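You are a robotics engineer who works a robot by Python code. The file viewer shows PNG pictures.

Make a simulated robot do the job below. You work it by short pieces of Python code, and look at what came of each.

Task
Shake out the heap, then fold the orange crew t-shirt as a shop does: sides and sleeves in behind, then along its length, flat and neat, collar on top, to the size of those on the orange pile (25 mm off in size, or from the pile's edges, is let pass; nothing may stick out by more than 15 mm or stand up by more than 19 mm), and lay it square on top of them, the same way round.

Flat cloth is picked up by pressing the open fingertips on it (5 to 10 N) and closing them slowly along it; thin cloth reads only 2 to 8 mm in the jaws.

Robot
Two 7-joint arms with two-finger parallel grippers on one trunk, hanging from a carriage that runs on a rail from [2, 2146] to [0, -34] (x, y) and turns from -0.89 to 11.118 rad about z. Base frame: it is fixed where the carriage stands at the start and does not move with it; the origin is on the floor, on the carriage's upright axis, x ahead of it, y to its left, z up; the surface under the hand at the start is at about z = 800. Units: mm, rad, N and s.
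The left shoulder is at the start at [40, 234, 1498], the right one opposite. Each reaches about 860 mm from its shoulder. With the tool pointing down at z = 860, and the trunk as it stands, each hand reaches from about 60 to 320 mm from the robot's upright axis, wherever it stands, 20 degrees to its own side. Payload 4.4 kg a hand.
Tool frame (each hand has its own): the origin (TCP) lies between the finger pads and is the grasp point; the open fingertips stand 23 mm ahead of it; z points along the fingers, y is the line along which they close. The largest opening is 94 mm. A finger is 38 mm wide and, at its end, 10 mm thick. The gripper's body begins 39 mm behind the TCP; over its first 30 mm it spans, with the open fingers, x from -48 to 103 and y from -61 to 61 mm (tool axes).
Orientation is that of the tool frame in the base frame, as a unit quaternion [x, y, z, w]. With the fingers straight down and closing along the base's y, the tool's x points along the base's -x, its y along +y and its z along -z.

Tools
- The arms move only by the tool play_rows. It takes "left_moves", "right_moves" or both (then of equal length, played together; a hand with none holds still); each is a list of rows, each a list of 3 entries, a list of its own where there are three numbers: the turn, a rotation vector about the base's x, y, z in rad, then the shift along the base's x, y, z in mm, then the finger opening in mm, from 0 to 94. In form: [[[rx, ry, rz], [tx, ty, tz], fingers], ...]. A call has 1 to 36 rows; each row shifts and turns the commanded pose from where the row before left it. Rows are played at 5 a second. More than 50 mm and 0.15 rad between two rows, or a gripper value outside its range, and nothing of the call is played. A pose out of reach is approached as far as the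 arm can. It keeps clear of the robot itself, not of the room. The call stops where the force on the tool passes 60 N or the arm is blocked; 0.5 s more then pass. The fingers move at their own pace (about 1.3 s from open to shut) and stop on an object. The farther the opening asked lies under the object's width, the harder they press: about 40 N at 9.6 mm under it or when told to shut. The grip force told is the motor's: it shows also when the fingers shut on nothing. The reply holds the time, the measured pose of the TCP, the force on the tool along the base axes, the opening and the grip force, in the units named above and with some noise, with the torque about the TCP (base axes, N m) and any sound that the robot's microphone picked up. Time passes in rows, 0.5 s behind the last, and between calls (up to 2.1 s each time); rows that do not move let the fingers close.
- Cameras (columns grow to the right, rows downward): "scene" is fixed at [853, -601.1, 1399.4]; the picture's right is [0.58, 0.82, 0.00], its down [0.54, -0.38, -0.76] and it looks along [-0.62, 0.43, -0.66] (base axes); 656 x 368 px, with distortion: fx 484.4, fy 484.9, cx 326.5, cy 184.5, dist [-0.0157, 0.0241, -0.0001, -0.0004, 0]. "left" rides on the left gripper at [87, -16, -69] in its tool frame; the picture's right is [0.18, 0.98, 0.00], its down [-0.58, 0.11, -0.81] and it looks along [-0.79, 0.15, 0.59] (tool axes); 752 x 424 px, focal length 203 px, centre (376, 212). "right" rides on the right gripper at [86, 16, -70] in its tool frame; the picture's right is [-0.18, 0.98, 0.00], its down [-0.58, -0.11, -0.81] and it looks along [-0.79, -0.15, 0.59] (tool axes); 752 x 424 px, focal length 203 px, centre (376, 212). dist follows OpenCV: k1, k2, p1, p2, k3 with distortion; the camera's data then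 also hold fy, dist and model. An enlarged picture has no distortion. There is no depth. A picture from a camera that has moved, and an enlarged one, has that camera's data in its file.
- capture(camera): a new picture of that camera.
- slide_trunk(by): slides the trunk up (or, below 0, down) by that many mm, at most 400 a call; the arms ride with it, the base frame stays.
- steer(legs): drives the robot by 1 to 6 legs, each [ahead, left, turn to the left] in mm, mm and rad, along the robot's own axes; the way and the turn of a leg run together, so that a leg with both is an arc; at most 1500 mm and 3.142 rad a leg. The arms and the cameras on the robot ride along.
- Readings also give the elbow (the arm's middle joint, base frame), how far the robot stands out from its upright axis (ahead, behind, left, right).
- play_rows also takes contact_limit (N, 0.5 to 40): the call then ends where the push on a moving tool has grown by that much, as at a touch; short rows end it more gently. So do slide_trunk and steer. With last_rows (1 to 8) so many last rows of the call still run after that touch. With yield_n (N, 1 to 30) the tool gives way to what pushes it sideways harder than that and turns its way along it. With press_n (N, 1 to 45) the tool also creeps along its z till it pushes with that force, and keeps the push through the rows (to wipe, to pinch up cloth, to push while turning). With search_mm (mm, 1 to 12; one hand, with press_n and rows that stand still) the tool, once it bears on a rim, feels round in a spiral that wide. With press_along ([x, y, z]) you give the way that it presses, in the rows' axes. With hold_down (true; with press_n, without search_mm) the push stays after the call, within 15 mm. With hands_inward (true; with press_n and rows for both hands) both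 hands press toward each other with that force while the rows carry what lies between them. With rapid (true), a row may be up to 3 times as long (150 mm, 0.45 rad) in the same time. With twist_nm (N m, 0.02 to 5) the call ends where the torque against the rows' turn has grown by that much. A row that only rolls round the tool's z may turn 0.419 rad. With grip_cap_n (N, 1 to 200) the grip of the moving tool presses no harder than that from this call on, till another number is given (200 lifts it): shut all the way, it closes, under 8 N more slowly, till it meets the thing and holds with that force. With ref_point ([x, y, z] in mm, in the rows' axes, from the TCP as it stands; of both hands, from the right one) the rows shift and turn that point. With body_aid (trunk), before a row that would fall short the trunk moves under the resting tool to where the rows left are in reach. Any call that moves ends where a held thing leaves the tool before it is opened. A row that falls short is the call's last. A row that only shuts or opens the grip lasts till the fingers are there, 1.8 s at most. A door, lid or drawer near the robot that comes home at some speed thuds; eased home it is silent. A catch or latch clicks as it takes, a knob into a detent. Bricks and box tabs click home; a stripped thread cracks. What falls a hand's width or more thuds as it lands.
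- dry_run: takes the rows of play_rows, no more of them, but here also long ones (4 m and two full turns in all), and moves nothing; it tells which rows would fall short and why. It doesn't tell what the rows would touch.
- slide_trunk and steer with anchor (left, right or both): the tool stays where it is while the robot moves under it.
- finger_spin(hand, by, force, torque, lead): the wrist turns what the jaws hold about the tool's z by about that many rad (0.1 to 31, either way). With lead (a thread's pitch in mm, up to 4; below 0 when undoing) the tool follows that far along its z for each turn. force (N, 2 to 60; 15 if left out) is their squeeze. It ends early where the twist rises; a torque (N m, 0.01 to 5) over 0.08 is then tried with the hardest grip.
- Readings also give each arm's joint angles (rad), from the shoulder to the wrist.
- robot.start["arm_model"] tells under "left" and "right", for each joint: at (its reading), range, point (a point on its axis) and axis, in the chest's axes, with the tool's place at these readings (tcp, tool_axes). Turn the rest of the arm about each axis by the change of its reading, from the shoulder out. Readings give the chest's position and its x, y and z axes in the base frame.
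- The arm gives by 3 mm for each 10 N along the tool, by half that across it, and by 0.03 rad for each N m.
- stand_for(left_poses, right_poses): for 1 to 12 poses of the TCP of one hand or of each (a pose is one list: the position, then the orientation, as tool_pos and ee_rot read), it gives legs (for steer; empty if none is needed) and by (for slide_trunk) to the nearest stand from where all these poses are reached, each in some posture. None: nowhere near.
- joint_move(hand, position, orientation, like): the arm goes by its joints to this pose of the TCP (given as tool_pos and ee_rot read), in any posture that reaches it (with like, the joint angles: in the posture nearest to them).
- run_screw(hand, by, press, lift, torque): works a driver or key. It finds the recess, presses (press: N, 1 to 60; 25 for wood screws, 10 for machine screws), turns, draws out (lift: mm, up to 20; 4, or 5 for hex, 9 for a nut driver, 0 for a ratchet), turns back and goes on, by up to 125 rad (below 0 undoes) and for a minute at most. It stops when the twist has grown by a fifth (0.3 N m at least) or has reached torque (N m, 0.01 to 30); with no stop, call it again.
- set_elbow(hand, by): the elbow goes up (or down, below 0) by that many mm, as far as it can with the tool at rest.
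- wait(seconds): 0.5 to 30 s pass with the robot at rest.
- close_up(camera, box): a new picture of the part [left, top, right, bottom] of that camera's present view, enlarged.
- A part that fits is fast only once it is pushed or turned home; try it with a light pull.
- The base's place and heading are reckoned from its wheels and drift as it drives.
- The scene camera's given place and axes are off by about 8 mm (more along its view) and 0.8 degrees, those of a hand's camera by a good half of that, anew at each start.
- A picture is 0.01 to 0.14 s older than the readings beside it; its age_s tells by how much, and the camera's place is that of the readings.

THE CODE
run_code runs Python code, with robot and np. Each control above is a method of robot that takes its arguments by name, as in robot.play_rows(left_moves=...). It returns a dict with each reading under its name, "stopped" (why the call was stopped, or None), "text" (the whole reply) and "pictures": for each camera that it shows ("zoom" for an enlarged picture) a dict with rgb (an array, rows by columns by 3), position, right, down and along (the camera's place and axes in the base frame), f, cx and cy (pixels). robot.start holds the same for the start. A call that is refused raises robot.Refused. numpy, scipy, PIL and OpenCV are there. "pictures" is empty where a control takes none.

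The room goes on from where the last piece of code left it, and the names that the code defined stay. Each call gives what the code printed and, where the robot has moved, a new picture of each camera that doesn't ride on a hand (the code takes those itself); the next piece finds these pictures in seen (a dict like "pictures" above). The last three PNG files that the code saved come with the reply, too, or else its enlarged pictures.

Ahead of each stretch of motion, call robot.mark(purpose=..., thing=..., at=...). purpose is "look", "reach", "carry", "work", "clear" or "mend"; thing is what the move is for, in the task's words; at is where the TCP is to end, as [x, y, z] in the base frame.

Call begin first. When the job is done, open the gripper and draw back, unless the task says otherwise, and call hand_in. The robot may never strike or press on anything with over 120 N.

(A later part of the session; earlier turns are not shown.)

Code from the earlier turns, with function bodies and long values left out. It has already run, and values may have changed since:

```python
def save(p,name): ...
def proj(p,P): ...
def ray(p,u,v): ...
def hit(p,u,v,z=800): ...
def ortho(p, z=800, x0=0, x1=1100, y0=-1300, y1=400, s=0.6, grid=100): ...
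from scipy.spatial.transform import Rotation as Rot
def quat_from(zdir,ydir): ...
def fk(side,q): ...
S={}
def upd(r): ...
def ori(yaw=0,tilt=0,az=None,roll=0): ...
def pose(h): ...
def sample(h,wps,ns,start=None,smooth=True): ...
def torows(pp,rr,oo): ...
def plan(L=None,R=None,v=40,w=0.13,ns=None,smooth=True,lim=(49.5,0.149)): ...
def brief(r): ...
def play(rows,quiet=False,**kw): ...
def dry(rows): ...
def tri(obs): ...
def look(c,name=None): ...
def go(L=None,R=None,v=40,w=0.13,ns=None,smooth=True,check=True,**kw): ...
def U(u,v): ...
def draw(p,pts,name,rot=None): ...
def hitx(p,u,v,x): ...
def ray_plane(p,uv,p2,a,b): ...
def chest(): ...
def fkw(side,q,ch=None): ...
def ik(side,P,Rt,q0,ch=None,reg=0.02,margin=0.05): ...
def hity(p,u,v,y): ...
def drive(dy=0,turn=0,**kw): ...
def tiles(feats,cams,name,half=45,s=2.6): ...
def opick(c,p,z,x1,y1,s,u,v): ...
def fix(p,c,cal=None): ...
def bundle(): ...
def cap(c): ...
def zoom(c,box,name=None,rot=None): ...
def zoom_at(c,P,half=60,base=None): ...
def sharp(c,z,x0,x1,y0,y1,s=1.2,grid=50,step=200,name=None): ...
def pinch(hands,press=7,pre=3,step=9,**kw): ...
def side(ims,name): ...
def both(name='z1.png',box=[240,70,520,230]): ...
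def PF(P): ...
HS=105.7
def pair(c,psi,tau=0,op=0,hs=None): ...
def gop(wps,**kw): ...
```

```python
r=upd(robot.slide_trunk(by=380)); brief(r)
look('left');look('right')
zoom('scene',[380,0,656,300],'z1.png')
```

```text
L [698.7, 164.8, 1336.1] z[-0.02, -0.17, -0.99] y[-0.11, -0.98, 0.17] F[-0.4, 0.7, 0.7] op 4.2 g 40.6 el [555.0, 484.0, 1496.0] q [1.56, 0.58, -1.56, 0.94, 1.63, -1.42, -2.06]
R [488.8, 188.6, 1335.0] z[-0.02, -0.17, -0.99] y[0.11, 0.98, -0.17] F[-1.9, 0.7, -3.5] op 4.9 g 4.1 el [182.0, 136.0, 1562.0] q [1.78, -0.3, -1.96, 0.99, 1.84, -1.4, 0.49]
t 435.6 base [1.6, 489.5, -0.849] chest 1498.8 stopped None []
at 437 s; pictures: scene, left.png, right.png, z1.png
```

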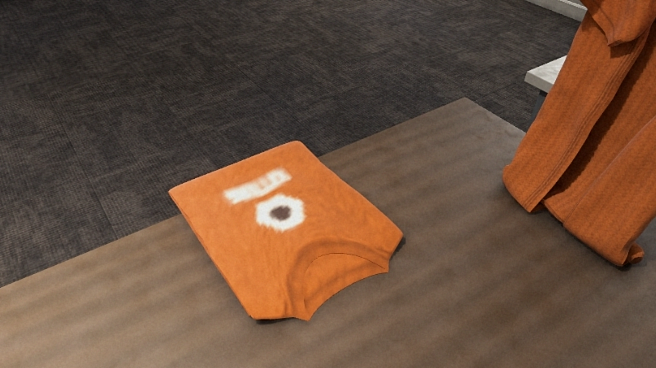

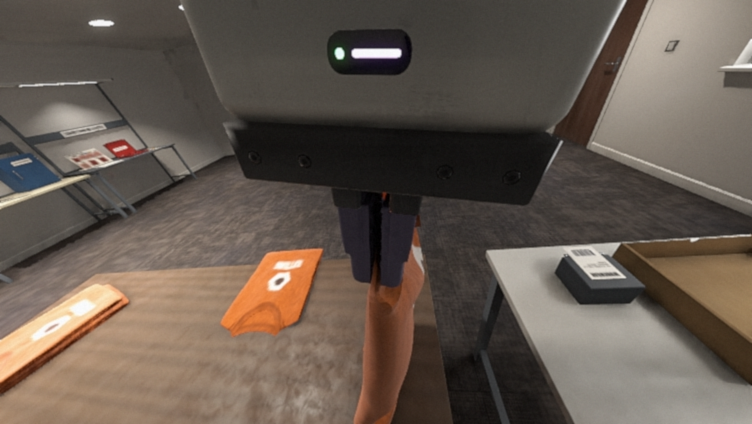

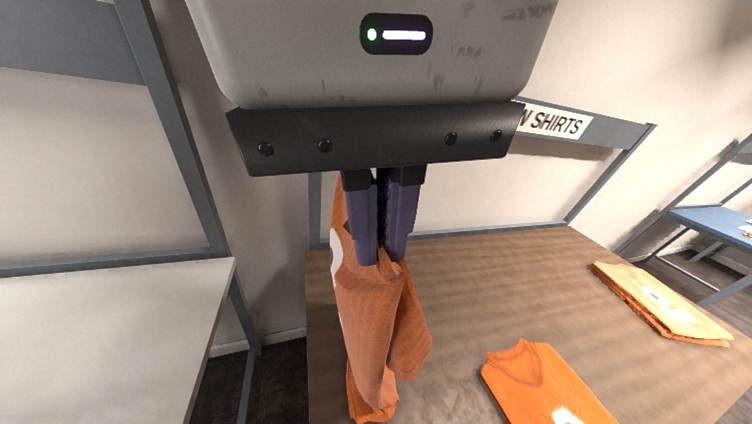

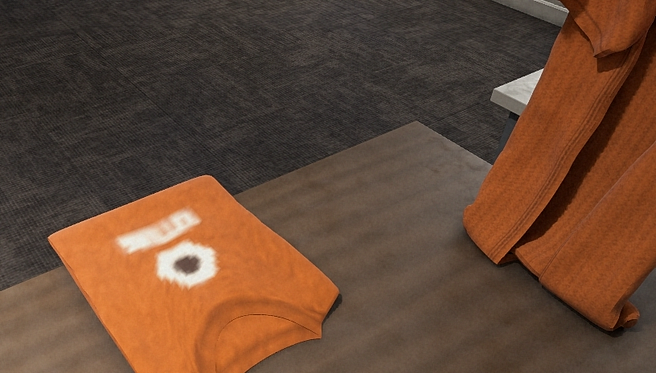

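```python
def chest_at(y,hd,z): return np.array([0,y,z],float),Rot.from_euler('z',hd)
def chain(seq,q=None,verbose=True,sub=4):
    # seq: list of (c,psi,tau,(y,hd,z))
    q=q or {h:np.array(S[h+'_joint angles']) for h in('left','right')}
    worst=0; prev=None
    for s in seq:
        for t in (np.linspace(0,1,sub+1)[1:] if prev else [1]):
            a=prev or s
            c=np.array(a[0])*(1-t)+np.array(s[0])*t; psi=a[1]*(1-t)+s[1]*t; tau=a[2]*(1-t)+s[2]*t; ch=np.array(a[3])*(1-t)+np.array(s[3])*t
            PP=pair(c,psi,tau); o=[]
            for h,P in zip(('left','right'),PP):
                q[h],e1,e2=ik(h,P[0],P[1],q[h],ch=chest_at(*ch),margin=0.08)
                worst=max(worst,e1,e2*100)
                _,_,pts=fkw(h,q[h],chest_at(*ch))
                o.append(f"{h[0]} e{e1:.0f},{e2:.2f} q{q[h].round(1).tolist()} el{pts[3].round().astype(int).tolist()}")
        if verbose: print(s,'\n   ',*o)
        prev=s
    return worst,q
for hd,yr in[(-0.35,-31)]:
    seq=[((594,176,1336),-6.6,10,(489,-0.849,1499)),
     ((560,160,1490),10,15,(489,-0.849,1499)),
     ((500,150,1490),55,15,(489,-0.849,1499)),
     ((490,-333,1490),90,15,(yr,hd,1499)),
     ((330,-333,1310),90,10,(yr,hd,1499)),
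     ((165,-333,1147),90,10,(yr,hd,1499)),
     ((165,-333,1147),90,10,(yr,hd,1100)),
     ((330,-333,1037),90,-10,(yr,hd,1100)),
     ((450,-333,897),90,-30,(yr,hd,1100)),
     ((480,-333,855),90,-45,(yr,hd,1100))]
    print(chain(seq)[0])
```

```text
((594, 176, 1336), -6.6, 10, (489, -0.849, 1499)) 
    l e0,0.00 q[1.6, 0.6, -1.6, 0.9, 1.6, -1.4, -2.1] el[555, 484, 1495] r e0,0.00 q[1.8, -0.3, -2.0, 1.0, 1.8, -1.4, 0.5] el[182, 138, 1561]
((560, 160, 1490), 10, 15, (489, -0.849, 1499)) 
    l e0,0.00 q[1.8, 0.7, -1.5, 1.2, 1.7, -1.6, -1.6] el[560, 521, 1566] r e0,0.00 q[2.0, -0.1, -1.8, 1.1, 1.9, -1.5, 0.2] el[131, 107, 1654]
((500, 150, 1490), 55, 15, (489, -0.849, 1499)) 
    l e0,0.00 q[1.9, 0.8, -1.6, 1.7, 1.6, -1.7, -0.4] el[568, 578, 1579] r e0,0.00 q[2.0, 0.1, -1.8, 1.2, 1.8, -1.4, -0.7] el[82, 41, 1634]
((490, -333, 1490), 90, 15, (-31, -0.35, 1499)) 
    l e0,0.00 q[1.9, 0.2, -1.6, 1.6, 1.6, -1.7, 0.1] el[468, 97, 1612] r e0,0.00 q[2.0, 0.7, -1.8, 1.6, 1.8, -1.4, -1.1] el[148, -566, 1617]
((330, -333, 1310), 90, 10, (-31, -0.35, 1499)) 
    l e0,0.00 q[1.6, 0.1, -1.7, 2.0, 1.4, -1.5, 0.7] el[471, 48, 1516] r e0,0.00 q[1.8, 1.1, -2.0, 2.2, 1.4, -1.2, -0.8] el[44, -628, 1539]
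((165, -333, 1147), 90, 10, (-31, -0.35, 1499)) 
    l e0,0.00 q[1.3, -0.2, -2.0, 1.9, 1.1, -1.5, 1.1] el[398, -51, 1392] r e0,0.00 q[1.5, 1.3, -2.2, 2.4, 0.8, -1.0, -0.6] el[-65, -639, 1468]
((165, -333, 1147), 90, 10, (-31, -0.35, 1100)) 
    l e0,0.00 q[1.9, -0.2, -1.1, 1.9, 1.9, -1.9, 1.0] el[396, -44, 1227] r e0,0.00 q[2.0, 1.4, -1.2, 2.4, 2.1, -1.9, -0.8] el[-75, -635, 1154]
((330, -333, 1037), 90, -10, (-31, -0.35, 1100)) 
    l e0,0.00 q[1.5, 0.1, -1.2, 1.8, 1.8, -1.8, 0.5] el[475, 58, 1089] r e0,0.00 q[1.7, 0.9, -1.5, 1.9, 1.8, -1.9, -0.9] el[89, -615, 1139]
((450, -333, 897), 90, -30, (-31, -0.35, 1100)) 
    l e0,0.00 q[1.3, 0.2, -1.3, 1.4, 1.8, -1.8, -0.0] el[469, 91, 995] r e0,0.00 q[1.5, 0.5, -1.7, 1.3, 1.8, -1.9, -1.2] el[220, -532, 1079]
((480, -333, 855), 90, -45, (-31, -0.35, 1100)) 
    l e0,0.00 q[1.2, 0.1, -1.2, 1.0, 1.9, -1.9, -0.2] el[454, 68, 971] r e0,0.00 q[1.6, 0.2, -2.3, 0.8, 2.2, -1.9, -1.5] el[290, -439, 1090]
33.18028107892451
at 437 s; pictures: none, as the robot has not moved
```

```python
robot.mark(purpose='carry',thing='orange crew t-shirt',at=[500,-439,1500])
r=gop([((592,172,1420),-6,10),((580,160,1490),2,12),((535,115,1505),30,12)],v=[25,22,22],w=0.08)
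zoom('scene',[380,0,656,300],'z1.png')
look('left');look('right')
```

```text
dry 15 rows: every row is in reach
L [627.0, 168.4, 1505.3] z[0.11, -0.19, -0.98] y[0.48, -0.85, 0.21] F[-0.2, -1.0, 3.0] op 3.8 g 40.3 el [555.0, 510.0, 1581.0] q [1.82, 0.63, -1.53, 1.25, 1.62, -1.62, -1.14]
R [443.5, 61.8, 1504.7] z[0.1, -0.17, -0.98] y[-0.49, 0.85, -0.2] F[-1.7, 0.7, -1.0] op 4.9 g 3.8 el [102.0, 61.0, 1641.0] q [1.97, 0.01, -1.78, 1.07, 1.83, -1.52, -0.34]
t 440.5 base [1.6, 489.5, -0.849] chest 1499.5 stopped None ["left joints allow a turn about the tool's z of: [1.745, -4.189]", "right joints allow a turn about the tool's z of: [3.665, -2.618]"]
at 442 s; pictures: scene, z1.png, left.png, right.png
```

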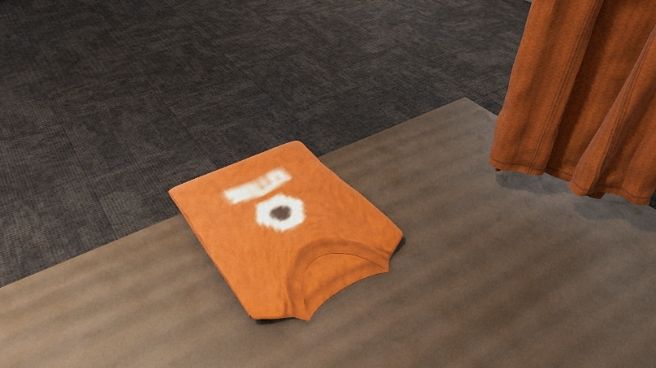

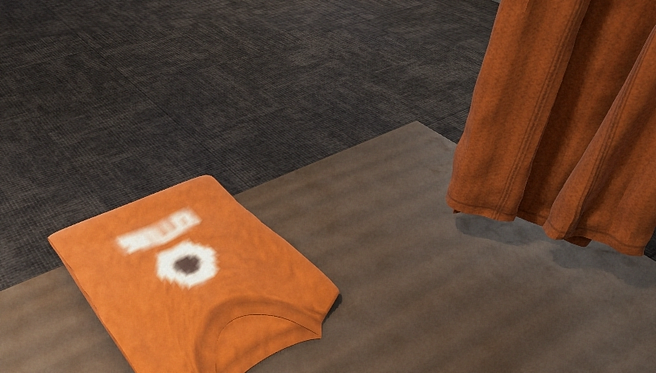

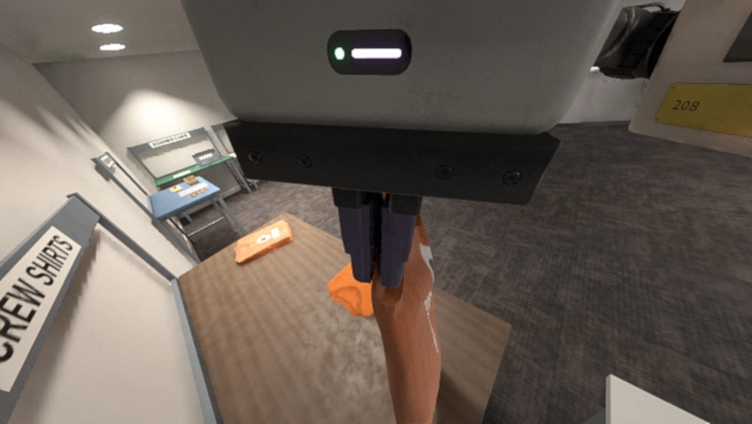

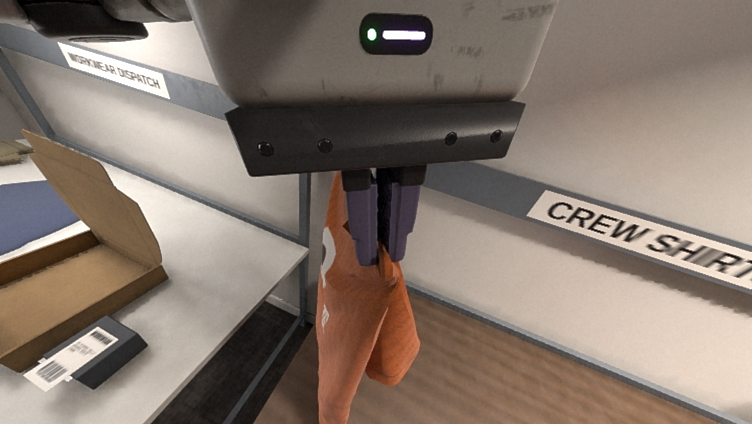

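```python
seq=[((535,-406,1505),30,12,(-31,-0.849,1499)),
     ((515,-365,1505),60,14,(-31,-0.849,1499)),
     ((495,-333,1505),90,15,(-31,-0.849,1499)),
     ((495,-333,1505),90,15,(-31,-0.35,1499))]
w_,_=chain(seq); print(w_)
if w_<3:
    r=drive(dy=-520)
    r=gop([((515,-365,1505),60,14),((495,-333,1505),90,15)],v=20,w=0.08)
    look('left');look('right')
```

```text
((535, -406, 1505), 30, 12, (-31, -0.849, 1499)) 
    l e0,0.00 q[1.8, 0.6, -1.5, 1.2, 1.6, -1.6, -1.1] el[553, -13, 1581] r e0,0.00 q[2.0, 0.0, -1.8, 1.1, 1.8, -1.5, -0.4] el[102, -457, 1640]
((515, -365, 1505), 60, 14, (-31, -0.849, 1499)) 
    l e0,0.00 q[1.9, 0.8, -1.6, 1.7, 1.6, -1.7, -0.4] el[567, 62, 1586] r e0,0.00 q[1.9, 0.0, -1.7, 1.0, 1.8, -1.5, -0.9] el[104, -462, 1628]
((495, -333, 1505), 90, 15, (-31, -0.849, 1499)) 
    l e0,0.00 q[2.0, 0.8, -1.6, 2.0, 1.7, -1.8, 0.4] el[563, 75, 1601] r e0,0.00 q[1.9, -0.1, -1.6, 0.9, 1.8, -1.4, -1.5] el[130, -441, 1608]
((495, -333, 1505), 90, 15, (-31, -0.35, 1499)) 
    l e0,0.00 q[1.9, 0.2, -1.5, 1.5, 1.6, -1.7, 0.1] el[465, 97, 1619] r e0,0.00 q[2.0, 0.7, -1.7, 1.5, 1.8, -1.5, -1.1] el[154, -563, 1615]
0.00984399884738864
L [627.9, -347.6, 1505.5] z[0.11, -0.18, -0.98] y[0.49, -0.84, 0.21] F[0.3, 0.0, 1.3] op 3.8 g 40.1 el [554.0, -6.0, 1581.0] q [1.82, 0.63, -1.53, 1.25, 1.62, -1.62, -1.14]
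R [445.5, -454.8, 1505.0] z[0.1, -0.18, -0.98] y[-0.49, 0.85, -0.2] F[-2.0, -1.5, -0.8] op 4.9 g 4.1 el [104.0, -457.0, 1641.0] q [1.97, 0.01, -1.78, 1.07, 1.83, -1.52, -0.34]
t 446.0 base [0.9, -32.2, -0.837] chest 1499.6 stopped None []
dry 14 rows: every row is in reach
L [494.8, -228.0, 1504.6] z[0.26, -0.0, -0.97] y[0.97, 0.0, 0.26] F[0.9, 0.1, 2.5] op 3.8 g 39.8 el [559.0, 78.0, 1613.0] q [2.0, 0.83, -1.64, 1.97, 1.69, -1.79, 0.39]
R [494.2, -439.2, 1504.7] z[0.26, -0.0, -0.97] y[-0.97, 0.0, -0.26] F[-3.5, -1.2, -1.3] op 4.9 g 4.4 el [129.0, -447.0, 1607.0] q [1.87, -0.06, -1.61, 0.88, 1.81, -1.45, -1.45]
t 449.6 base [0.9, -32.7, -0.837] chest 1499.6 stopped None ["left joints allow a turn about the tool's z of: [3.316, -2.618]", "right joints allow a turn about the tool's z of: [4.538, -1.571]"]
at 450 s; pictures: scene, left.png, right.png
```

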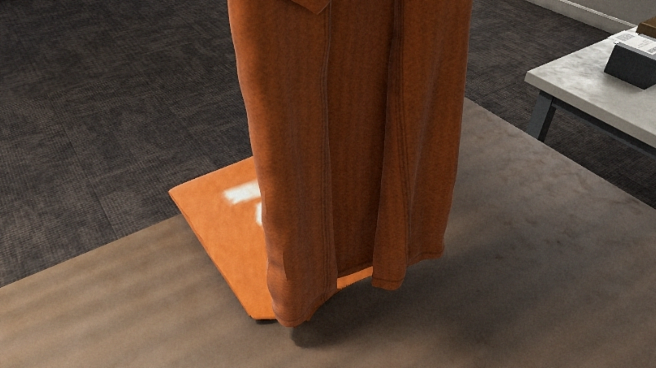

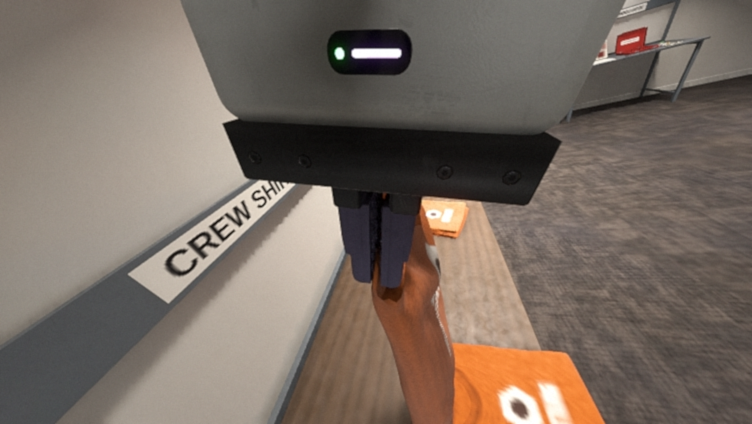

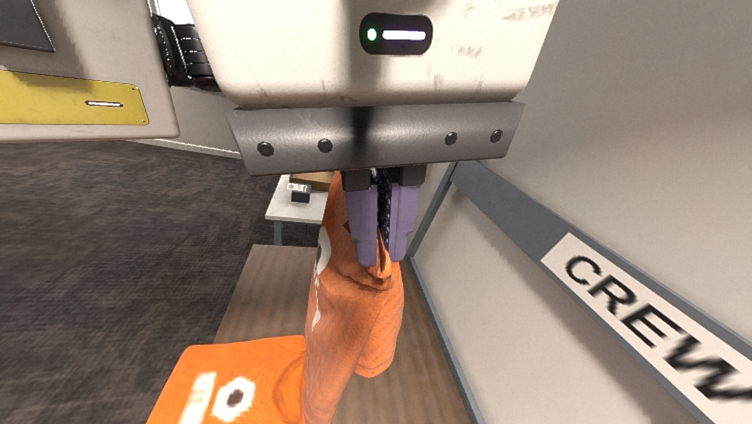

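```python
r=drive(turn=0.49,anchor='both')
ps=look('scene')
pz=zoom('scene',[220,150,480,350],'z1.png')
for uv in[(275,321),(292,326),(337,290),(373,287),(402,289),(408,263),(443,256),(338,276),(372,266)]:
    print(uv,[hitx(ps,*uv,x).round() for x in(490,510,530)])
```

```text
L [495.3, -226.4, 1504.5] z[0.26, 0.0, -0.96] y[0.96, 0.0, 0.26] F[-0.4, 0.4, 0.7] op 3.8 g 39.7 el [462.0, 99.0, 1628.0] q [1.93, 0.21, -1.59, 1.54, 1.65, -1.67, 0.1]
R [495.2, -438.0, 1504.4] z[0.26, 0.01, -0.97] y[-0.97, -0.01, -0.26] F[-0.9, -1.0, -2.5] op 4.9 g 3.4 el [154.0, -564.0, 1614.0] q [1.97, 0.69, -1.72, 1.53, 1.75, -1.45, -1.09]
t 457.3 base [4.5, -31.4, -0.353] chest 1498.7 stopped None []
(275, 321) [array([ 490., -435.,  783.]), array([ 510., -444.,  817.]), array([ 530., -453.,  850.])]
(292, 326) [array([ 490., -408.,  747.]), array([ 510., -419.,  782.]), array([ 530., -429.,  818.])]
(337, 290) [array([ 490., -326.,  774.]), array([ 510., -341.,  808.]), array([ 530., -356.,  842.])]
(373, 287) [array([ 490., -250.,  725.]), array([ 510., -270.,  761.]), array([ 530., -289.,  798.])]
(402, 289) [array([ 490., -177.,  664.]), array([ 510., -201.,  704.]), array([ 530., -224.,  744.])]
(408, 263) [array([ 490., -174.,  735.]), array([ 510., -198.,  772.]), array([ 530., -222.,  808.])]
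(443, 256) [array([490., -80., 692.]), array([ 510., -109.,  730.]), array([ 530., -138.,  769.])]
(338, 276) [array([ 490., -325.,  808.]), array([ 510., -340.,  840.]), array([ 530., -356.,  872.])]
(372, 266) [array([ 490., -258.,  785.]), array([ 510., -277.,  818.]), array([ 530., -296.,  852.])]
at 458 s; pictures: scene, scene.png, z1.png
```

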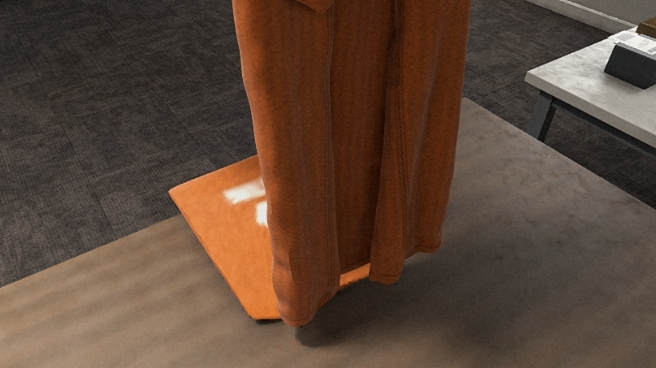

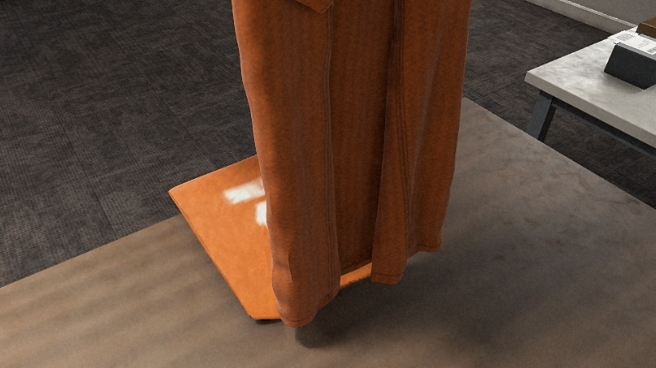

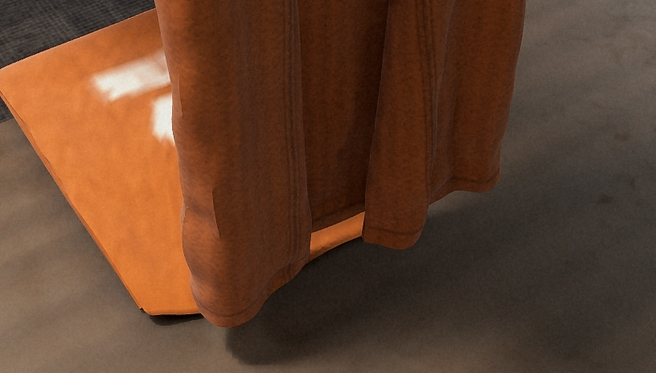

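```python
robot.mark(purpose='work',thing='orange crew t-shirt, length fold',at=[180,-439,1183])
r=gop([((462,-333,1486),90,15),((400,-333,1438),90,15),((300,-333,1335),90,14),((235,-333,1262),90,12)],v=[12,16,18,16])
sharp('scene',825,130,620,-540,-130,s=1.8,name='z1.png')
look('left');look('right')
```

```text
dry 24 rows: every row is in reach
L [235.8, -227.5, 1262.1] z[0.21, 0.0, -0.98] y[0.98, -0.0, 0.21] F[0.4, 0.8, 1.2] op 3.8 g 39.6 el [439.0, -20.0, 1507.0] q [1.62, -0.12, -1.84, 2.05, 1.36, -1.48, 0.97]
R [235.7, -438.6, 1261.9] z[0.21, -0.0, -0.98] y[-0.98, 0.0, -0.21] F[-2.4, 1.6, -1.1] op 4.9 g 4.3 el [-43.0, -641.0, 1499.0] q [1.67, 1.3, -1.98, 2.42, 1.19, -1.2, -0.74]
t 463.6 base [4.5, -31.4, -0.353] chest 1498.6 stopped None ["left joints allow a turn about the tool's z of: [4.014, -2.094]", "right joints allow a turn about the tool's z of: [3.665, -2.269]"]
at 466 s; pictures: scene, z1.png, left.png, right.png
```

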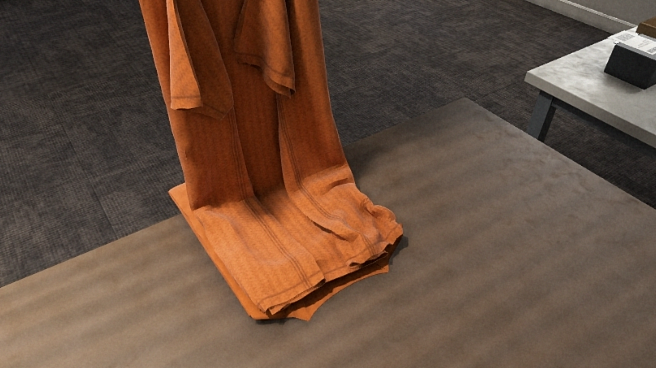

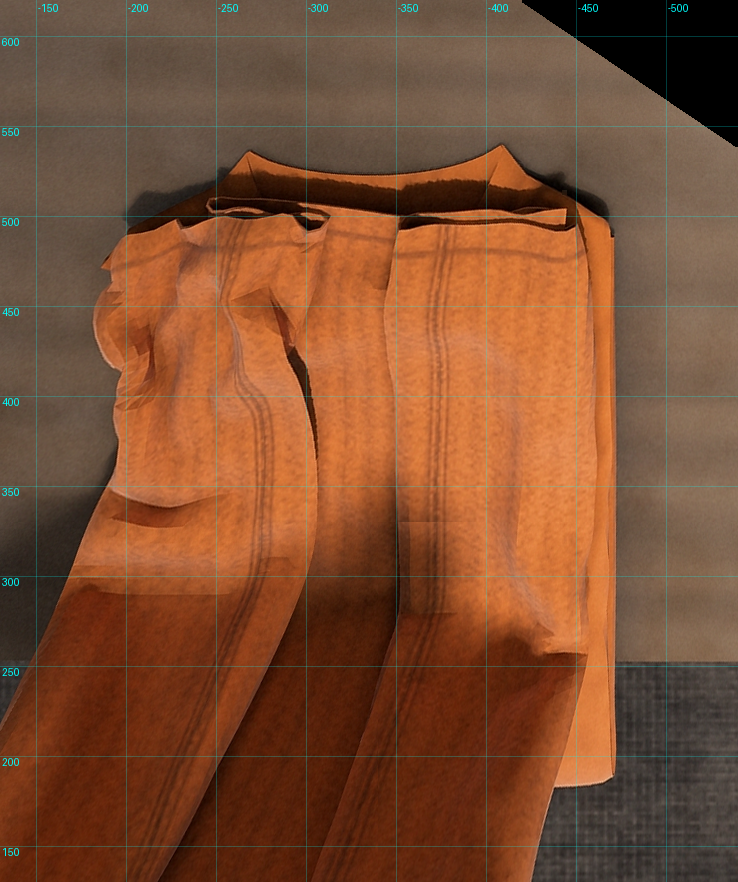

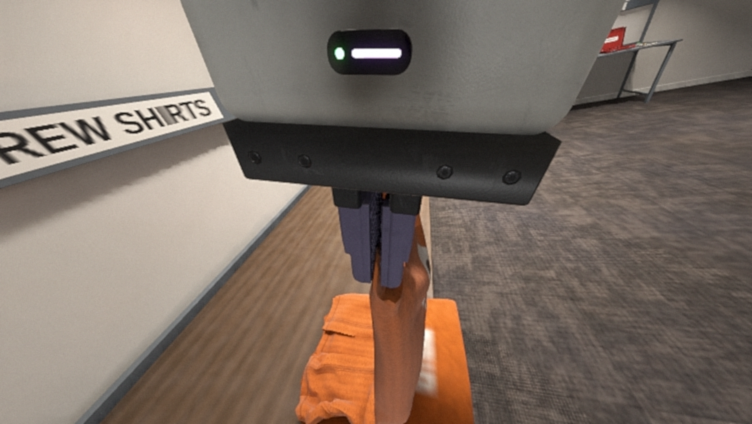

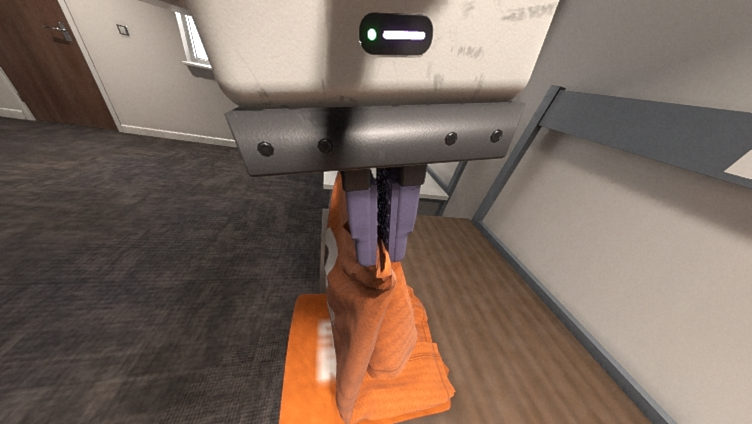

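```python
zoom('scene',[270,150,420,290],'z1.png')
zoom('scene',[160,0,400,200],'z2.png')
zoom('left',[270,0,480,140],'z3.png')
```

```text
at 466 s; pictures: z1.png, z2.png, z3.png
```

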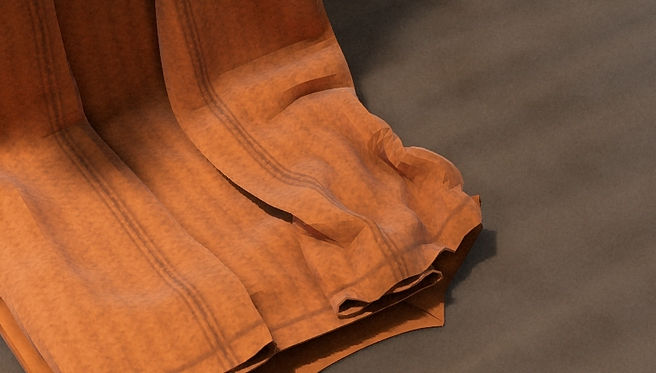

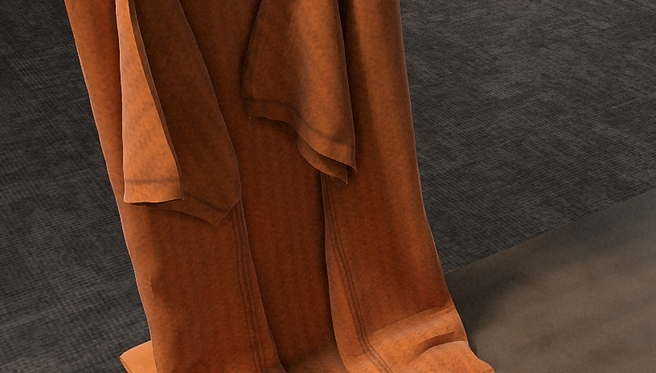

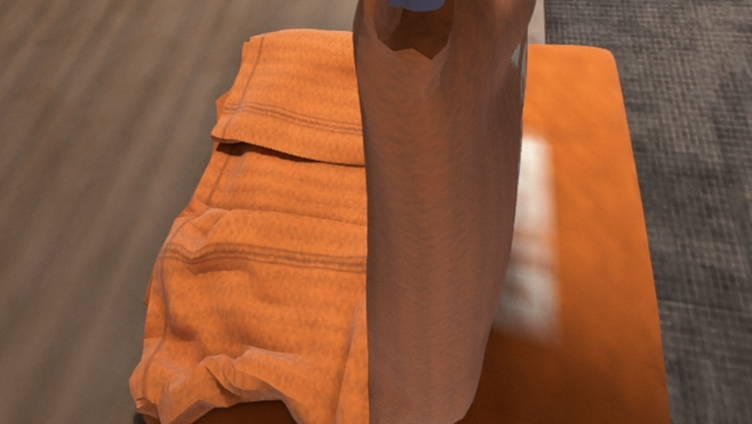

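```python
robot.mark(purpose='mend',thing='orange crew t-shirt, wrinkled flap',at=[392,-439,1445])
r=gop([((300,-335,1345),90,13),((392,-337,1445),90,13)],v=[25,25])
zoom('scene',[220,120,460,330],'z1.png')
zoom('left',[270,0,480,140],'z3.png')
```

```text
dry 11 rows: every row is in reach
L [391.3, -231.3, 1445.2] z[0.22, 0.0, -0.98] y[0.98, 0.0, 0.22] F[0.8, -0.3, 1.1] op 3.8 g 40.3 el [464.0, 77.0, 1607.0] q [1.87, 0.15, -1.58, 1.81, 1.66, -1.63, 0.43]
R [391.5, -442.9, 1445.1] z[0.22, 0.0, -0.98] y[-0.98, 0.0, -0.22] F[-1.5, 0.0, -1.5] op 4.9 g 4.1 el [76.0, -611.0, 1586.0] q [1.96, 0.94, -1.77, 1.94, 1.69, -1.42, -0.93]
t 468.7 base [4.5, -31.4, -0.353] chest 1498.5 stopped None ["left joints allow a turn about the tool's z of: [3.316, -2.618]", "right joints allow a turn about the tool's z of: [3.84, -2.094]"]
at 469 s; pictures: scene, z1.png, z3.png
```

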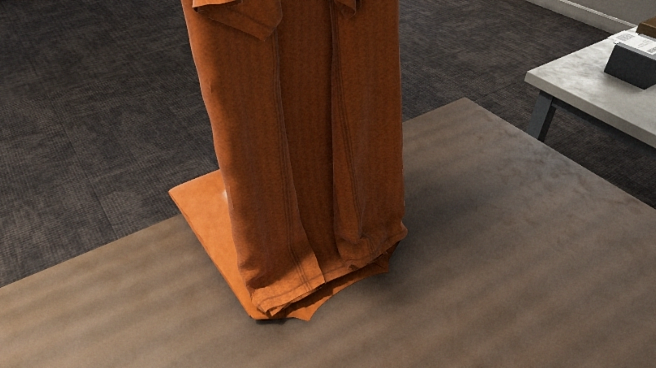

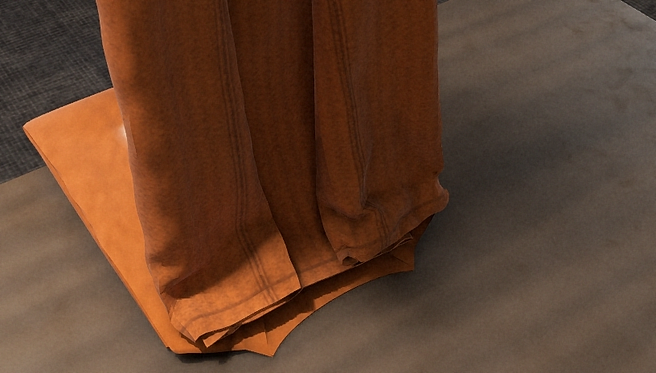

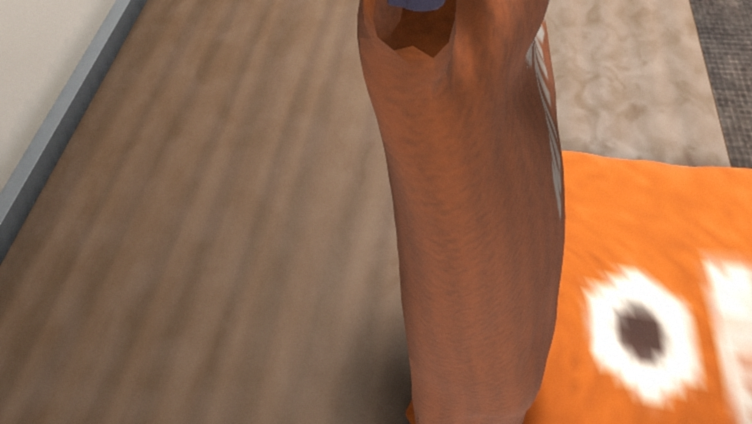

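```python
robot.mark(purpose='work',thing='orange crew t-shirt, length fold',at=[180,-443,1200])
r=gop([((335,-337,1438),93,14),((270,-337,1375),93,15)],v=[14,14])
zoom('scene',[200,120,440,330],'z1.png')
sharp('scene',825,130,620,-540,-130,s=1.8,name='z2.png')
```

```text
dry 12 rows: every row is in reach
L [264.6, -231.0, 1374.3] z[0.26, 0.01, -0.97] y[0.96, 0.05, 0.26] F[0.4, -1.1, 0.9] op 3.8 g 40.7 el [440.0, 4.0, 1590.0] q [1.82, -0.05, -1.66, 2.04, 1.59, -1.58, 0.91]
R [275.7, -442.5, 1374.8] z[0.26, 0.02, -0.97] y[-0.96, -0.05, -0.26] F[-1.6, -0.7, -0.7] op 4.9 g 4.1 el [-30.0, -639.0, 1535.0] q [1.87, 1.26, -1.8, 2.35, 1.51, -1.34, -0.88]
t 472.7 base [4.5, -31.4, -0.353] chest 1499.8 stopped None ["left joints allow a turn about the tool's z of: [3.84, -2.094]", "right joints allow a turn about the tool's z of: [3.84, -2.094]"]
at 475 s; pictures: scene, z1.png, z2.png
```

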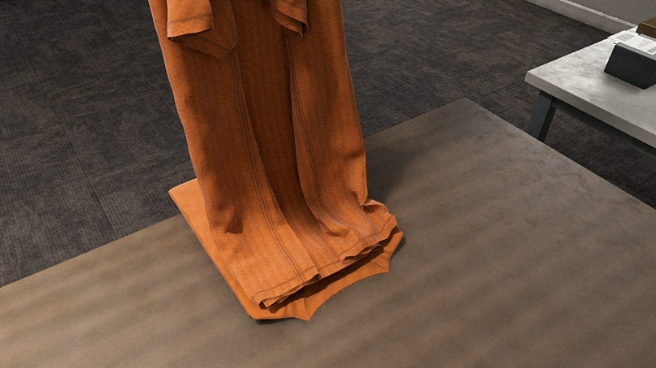

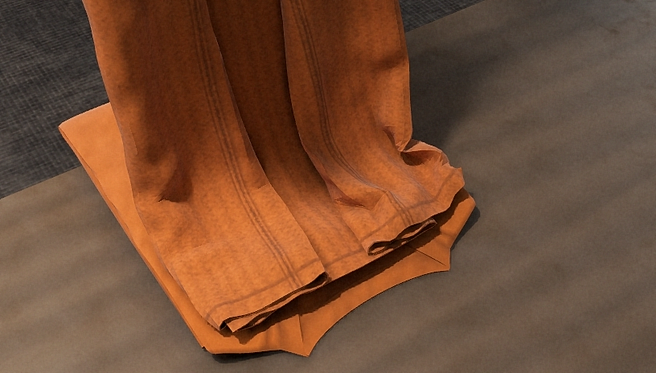

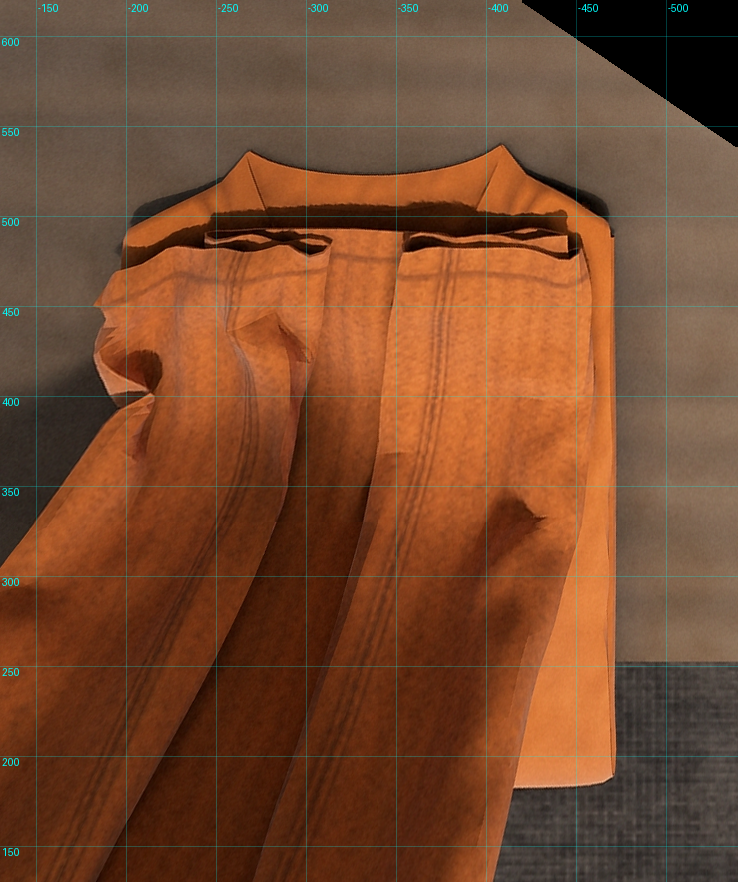

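```python
r=gop([((205,-338,1330),93,-8),((165,-338,1275),92,-14)],v=[14,14],w=0.08)
zoom('scene',[160,100,440,330],'z1.png')
sharp('scene',825,130,620,-540,-130,s=1.8,name='z2.png')
zoom('left',[200,0,480,160],'z3.png')
```

```text
dry 11 rows: every row is in reach
L [161.7, -232.1, 1275.3] z[-0.24, -0.01, -0.97] y[0.97, 0.03, -0.24] F[1.4, 0.7, 0.6] op 3.8 g 39.7 el [442.0, -12.0, 1463.0] q [1.49, -0.09, -1.71, 2.05, 1.57, -1.29, 0.94]
R [168.5, -443.1, 1274.7] z[-0.24, -0.01, -0.97] y[-0.97, -0.03, 0.24] F[-3.1, -1.1, -1.4] op 4.9 g 4.6 el [-42.0, -641.0, 1507.0] q [1.74, 1.3, -2.0, 2.41, 1.56, -1.53, -0.85]
t 477.5 base [4.5, -31.4, -0.353] chest 1498.6 stopped None ["left joints allow a turn about the tool's z of: [3.84, -2.443]", "right joints allow a turn about the tool's z of: [3.84, -2.094]"]
at 479 s; pictures: scene, z1.png, z2.png, z3.png
```

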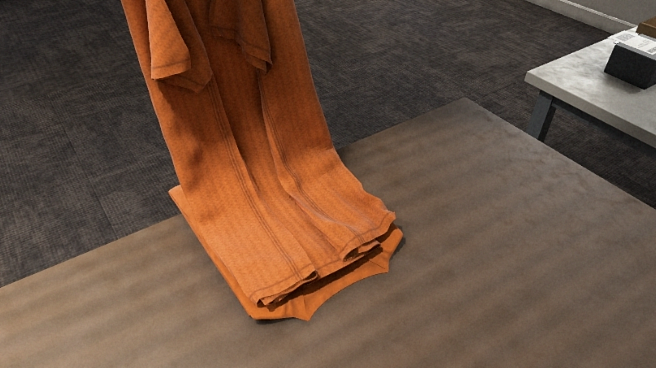

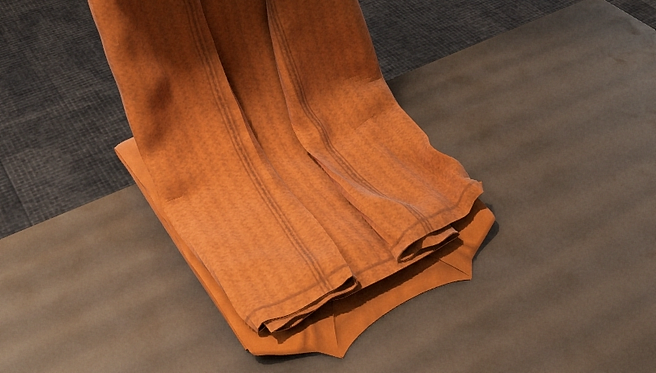

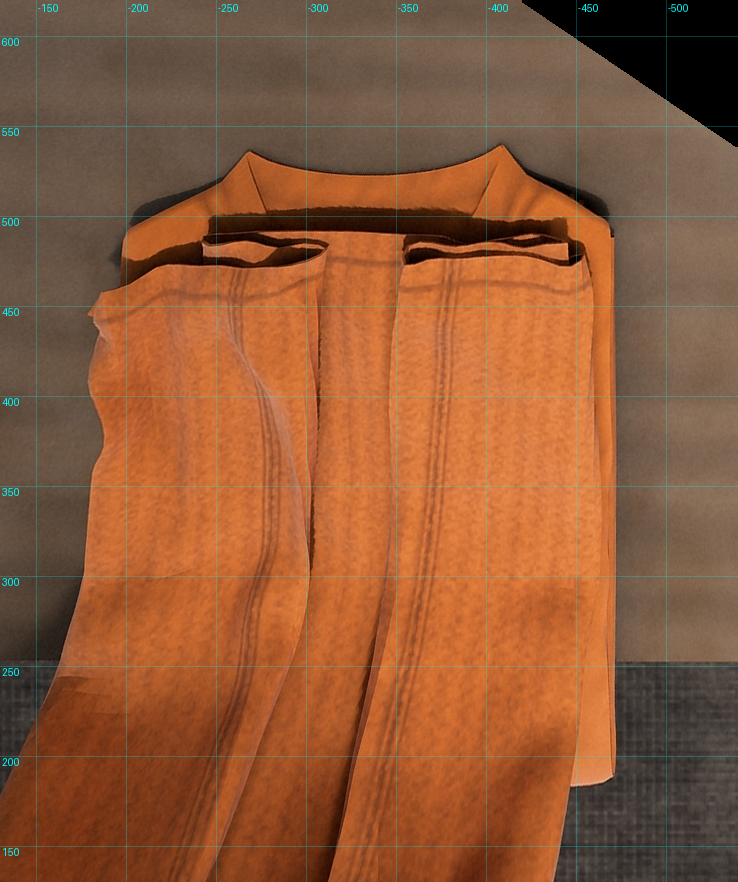

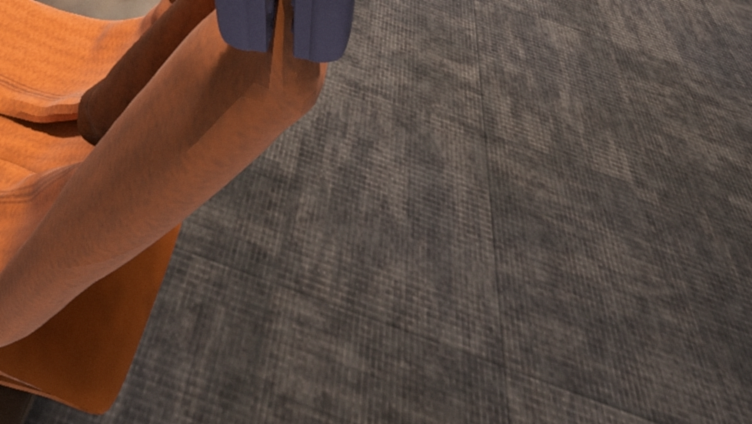

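```python
B=(-31,-0.353)
seq=[((165,-338,1275),92,-14,B+(1499,)),((175,-336,1215),91,-12,B+(1499,)),((205,-335,1155),90,-8,B+(1499,)),
     ((205,-335,1155),90,-8,B+(1160,)),((265,-335,1100),90,-10,B+(1160,)),((335,-335,1040),90,-14,B+(1160,)),((410,-335,965),90,-22,B+(1160,)),((470,-335,900),90,-30,B+(1160,)),((503,-335,862),90,-35,B+(1160,))]
print(chain(seq)[0])
```

```text
((165, -338, 1275), 92, -14, (-31, -0.353, 1499)) 
    l e0,0.00 q[1.5, -0.1, -1.7, 2.0, 1.6, -1.3, 0.9] el[442, -13, 1462] r e0,0.00 q[1.7, 1.3, -2.0, 2.4, 1.6, -1.5, -0.9] el[-41, -640, 1508]
((175, -336, 1215), 91, -12, (-31, -0.353, 1499)) 
    l e0,0.00 q[1.4, -0.1, -1.8, 2.0, 1.5, -1.2, 0.9] el[440, -8, 1433] r e0,0.00 q[1.6, 1.2, -2.1, 2.3, 1.4, -1.4, -0.8] el[-22, -640, 1490]
((205, -335, 1155), 90, -8, (-31, -0.353, 1499)) 
    l e0,0.00 q[1.4, -0.1, -2.0, 1.9, 1.3, -1.2, 0.8] el[440, 1, 1411] r e0,0.00 q[1.5, 1.1, -2.1, 2.2, 1.3, -1.2, -0.8] el[13, -635, 1467]
((205, -335, 1155), 90, -8, (-31, -0.353, 1160)) 
    l e0,0.00 q[1.8, -0.0, -1.3, 1.9, 2.0, -1.6, 0.8] el[440, 15, 1269] r e0,0.00 q[2.1, 1.2, -1.7, 2.3, 2.1, -1.9, -0.8] el[-29, -631, 1244]
((265, -335, 1100), 90, -10, (-31, -0.353, 1160)) 
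    l e0,0.00 q[1.7, 0.1, -1.4, 1.9, 1.9, -1.6, 0.7] el[466, 46, 1222] r e0,0.00 q[2.0, 1.1, -1.8, 2.1, 1.9, -1.7, -0.9] el[25, -626, 1238]
((335, -335, 1040), 90, -14, (-31, -0.353, 1160)) 
    l e0,0.00 q[1.6, 0.2, -1.5, 1.8, 1.8, -1.5, 0.4] el[482, 78, 1172] r e0,0.00 q[1.9, 0.9, -1.8, 1.9, 1.9, -1.7, -0.9] el[95, -608, 1223]
((410, -335, 965), 90, -22, (-31, -0.353, 1160)) 
    l e0,0.00 q[1.4, 0.2, -1.5, 1.6, 1.8, -1.5, 0.1] el[484, 97, 1116] r e0,0.00 q[1.7, 0.7, -1.9, 1.5, 1.9, -1.7, -1.1] el[178, -567, 1188]
((470, -335, 900), 90, -30, (-31, -0.353, 1160)) 
    l e0,0.00 q[1.3, 0.2, -1.5, 1.3, 1.9, -1.6, -0.2] el[474, 86, 1075] r e0,0.00 q[1.5, 0.4, -1.9, 1.1, 1.9, -1.7, -1.3] el[246, -503, 1140]
((503, -335, 862), 90, -35, (-31, -0.353, 1160)) 
    l e0,0.00 q[1.3, 0.1, -1.5, 1.0, 1.9, -1.6, -0.4] el[461, 62, 1054] r e0,0.00 q[1.4, 0.2, -1.9, 0.7, 1.9, -1.8, -1.5] el[286, -435, 1098]
0.010636486866353798
at 479 s; pictures: none, as the robot has not moved
```

```python
robot.mark(purpose='work',thing='orange crew t-shirt, length fold',at=[200,-441,1165])
r=gop([((172,-336,1220),91,-11),((200,-335,1165),90,-3)],v=[14,14],w=0.08)
r=upd(robot.slide_trunk(by=-355,anchor='both')); brief(r)
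zoom('scene',[100,0,440,330],'z1.png')
look('left');look('right')
```

```text
dry 9 rows: every row is in reach
L [199.9, -229.0, 1164.4] z[-0.06, 0.0, -1.0] y[1.0, -0.0, -0.06] F[0.9, -0.5, 2.1] op 3.8 g 39.2 el [434.0, -14.0, 1426.0] q [1.4, -0.11, -1.96, 1.94, 1.31, -1.24, 0.89]
R [199.7, -440.4, 1165.1] z[-0.06, 0.0, -1.0] y[-1.0, 0.0, 0.06] F[-3.3, -0.9, -1.1] op 4.9 g 4.4 el [-7.0, -638.0, 1472.0] q [1.51, 1.2, -2.11, 2.28, 1.18, -1.19, -0.75]
t 481.5 base [4.5, -31.4, -0.353] chest 1498.8 stopped None ["left joints allow a turn about the tool's z of: [3.84, -2.443]", "right joints allow a turn about the tool's z of: [3.84, -2.269]"]
L [199.7, -229.7, 1165.9] z[-0.06, 0.01, -1.0] y[1.0, 0.0, -0.06] F[0.1, -0.2, 0.6] op 3.8 g 40.1 el [426.0, 9.0, 1280.0] q [1.92, -0.06, -1.29, 1.92, 2.03, -1.64, 0.83]
R [200.2, -441.2, 1166.2] z[-0.06, -0.0, -1.0] y[-1.0, 0.0, 0.06] F[-1.9, 0.9, -0.8] op 4.9 g 4.3 el [-41.0, -629.0, 1235.0] q [2.22, 1.23, -1.68, 2.26, 2.1, -1.86, -0.83]
t 487.4 base [4.5, -31.4, -0.353] chest 1144.4 stopped None []
at 488 s; pictures: scene, z1.png, left.png, right.png
```

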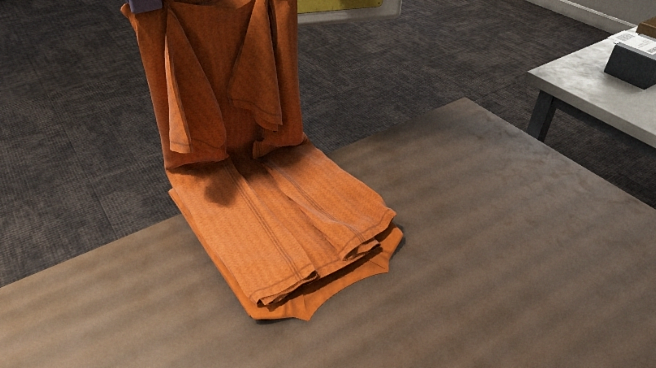

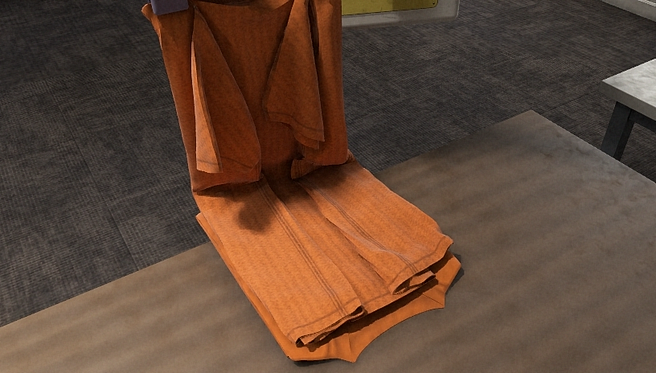

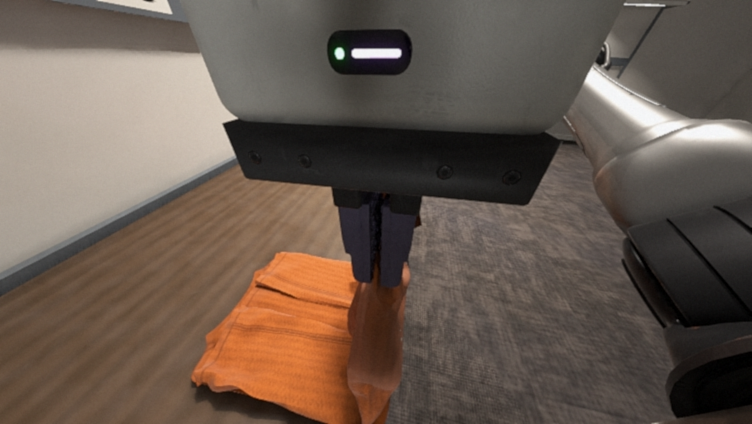

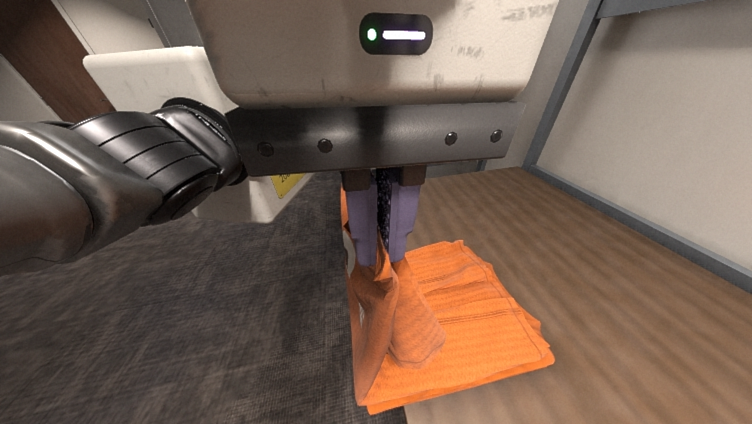

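```python
r=gop([((188,-335,1108),90,-4)],v=12)
zoom('scene',[100,0,440,330],'z1.png')
zoom('right',[200,0,480,200],'z2.png');zoom('left',[270,0,550,200],'z3.png')
```

```text
dry 5 rows: every row is in reach
L [187.9, -229.1, 1107.3] z[-0.07, -0.0, -1.0] y[1.0, -0.0, -0.07] F[1.5, -1.4, 4.0] op 3.8 g 40.2 el [433.0, -1.0, 1248.0] q [1.84, -0.07, -1.38, 2.01, 1.93, -1.55, 0.89]
R [187.4, -440.4, 1107.0] z[-0.07, -0.0, -1.0] y[-1.0, 0.0, 0.07] F[-3.1, 0.6, -2.1] op 4.9 g 4.2 el [-56.0, -635.0, 1207.0] q [2.11, 1.3, -1.72, 2.38, 1.99, -1.78, -0.82]
t 489.7 base [4.5, -31.4, -0.353] chest 1144.4 stopped None ["left joints allow a turn about the tool's z of: [4.014, -2.793]", "right joints allow a turn about the tool's z of: [3.84, -2.094]"]
at 490 s; pictures: scene, z1.png, z2.png, z3.png
```

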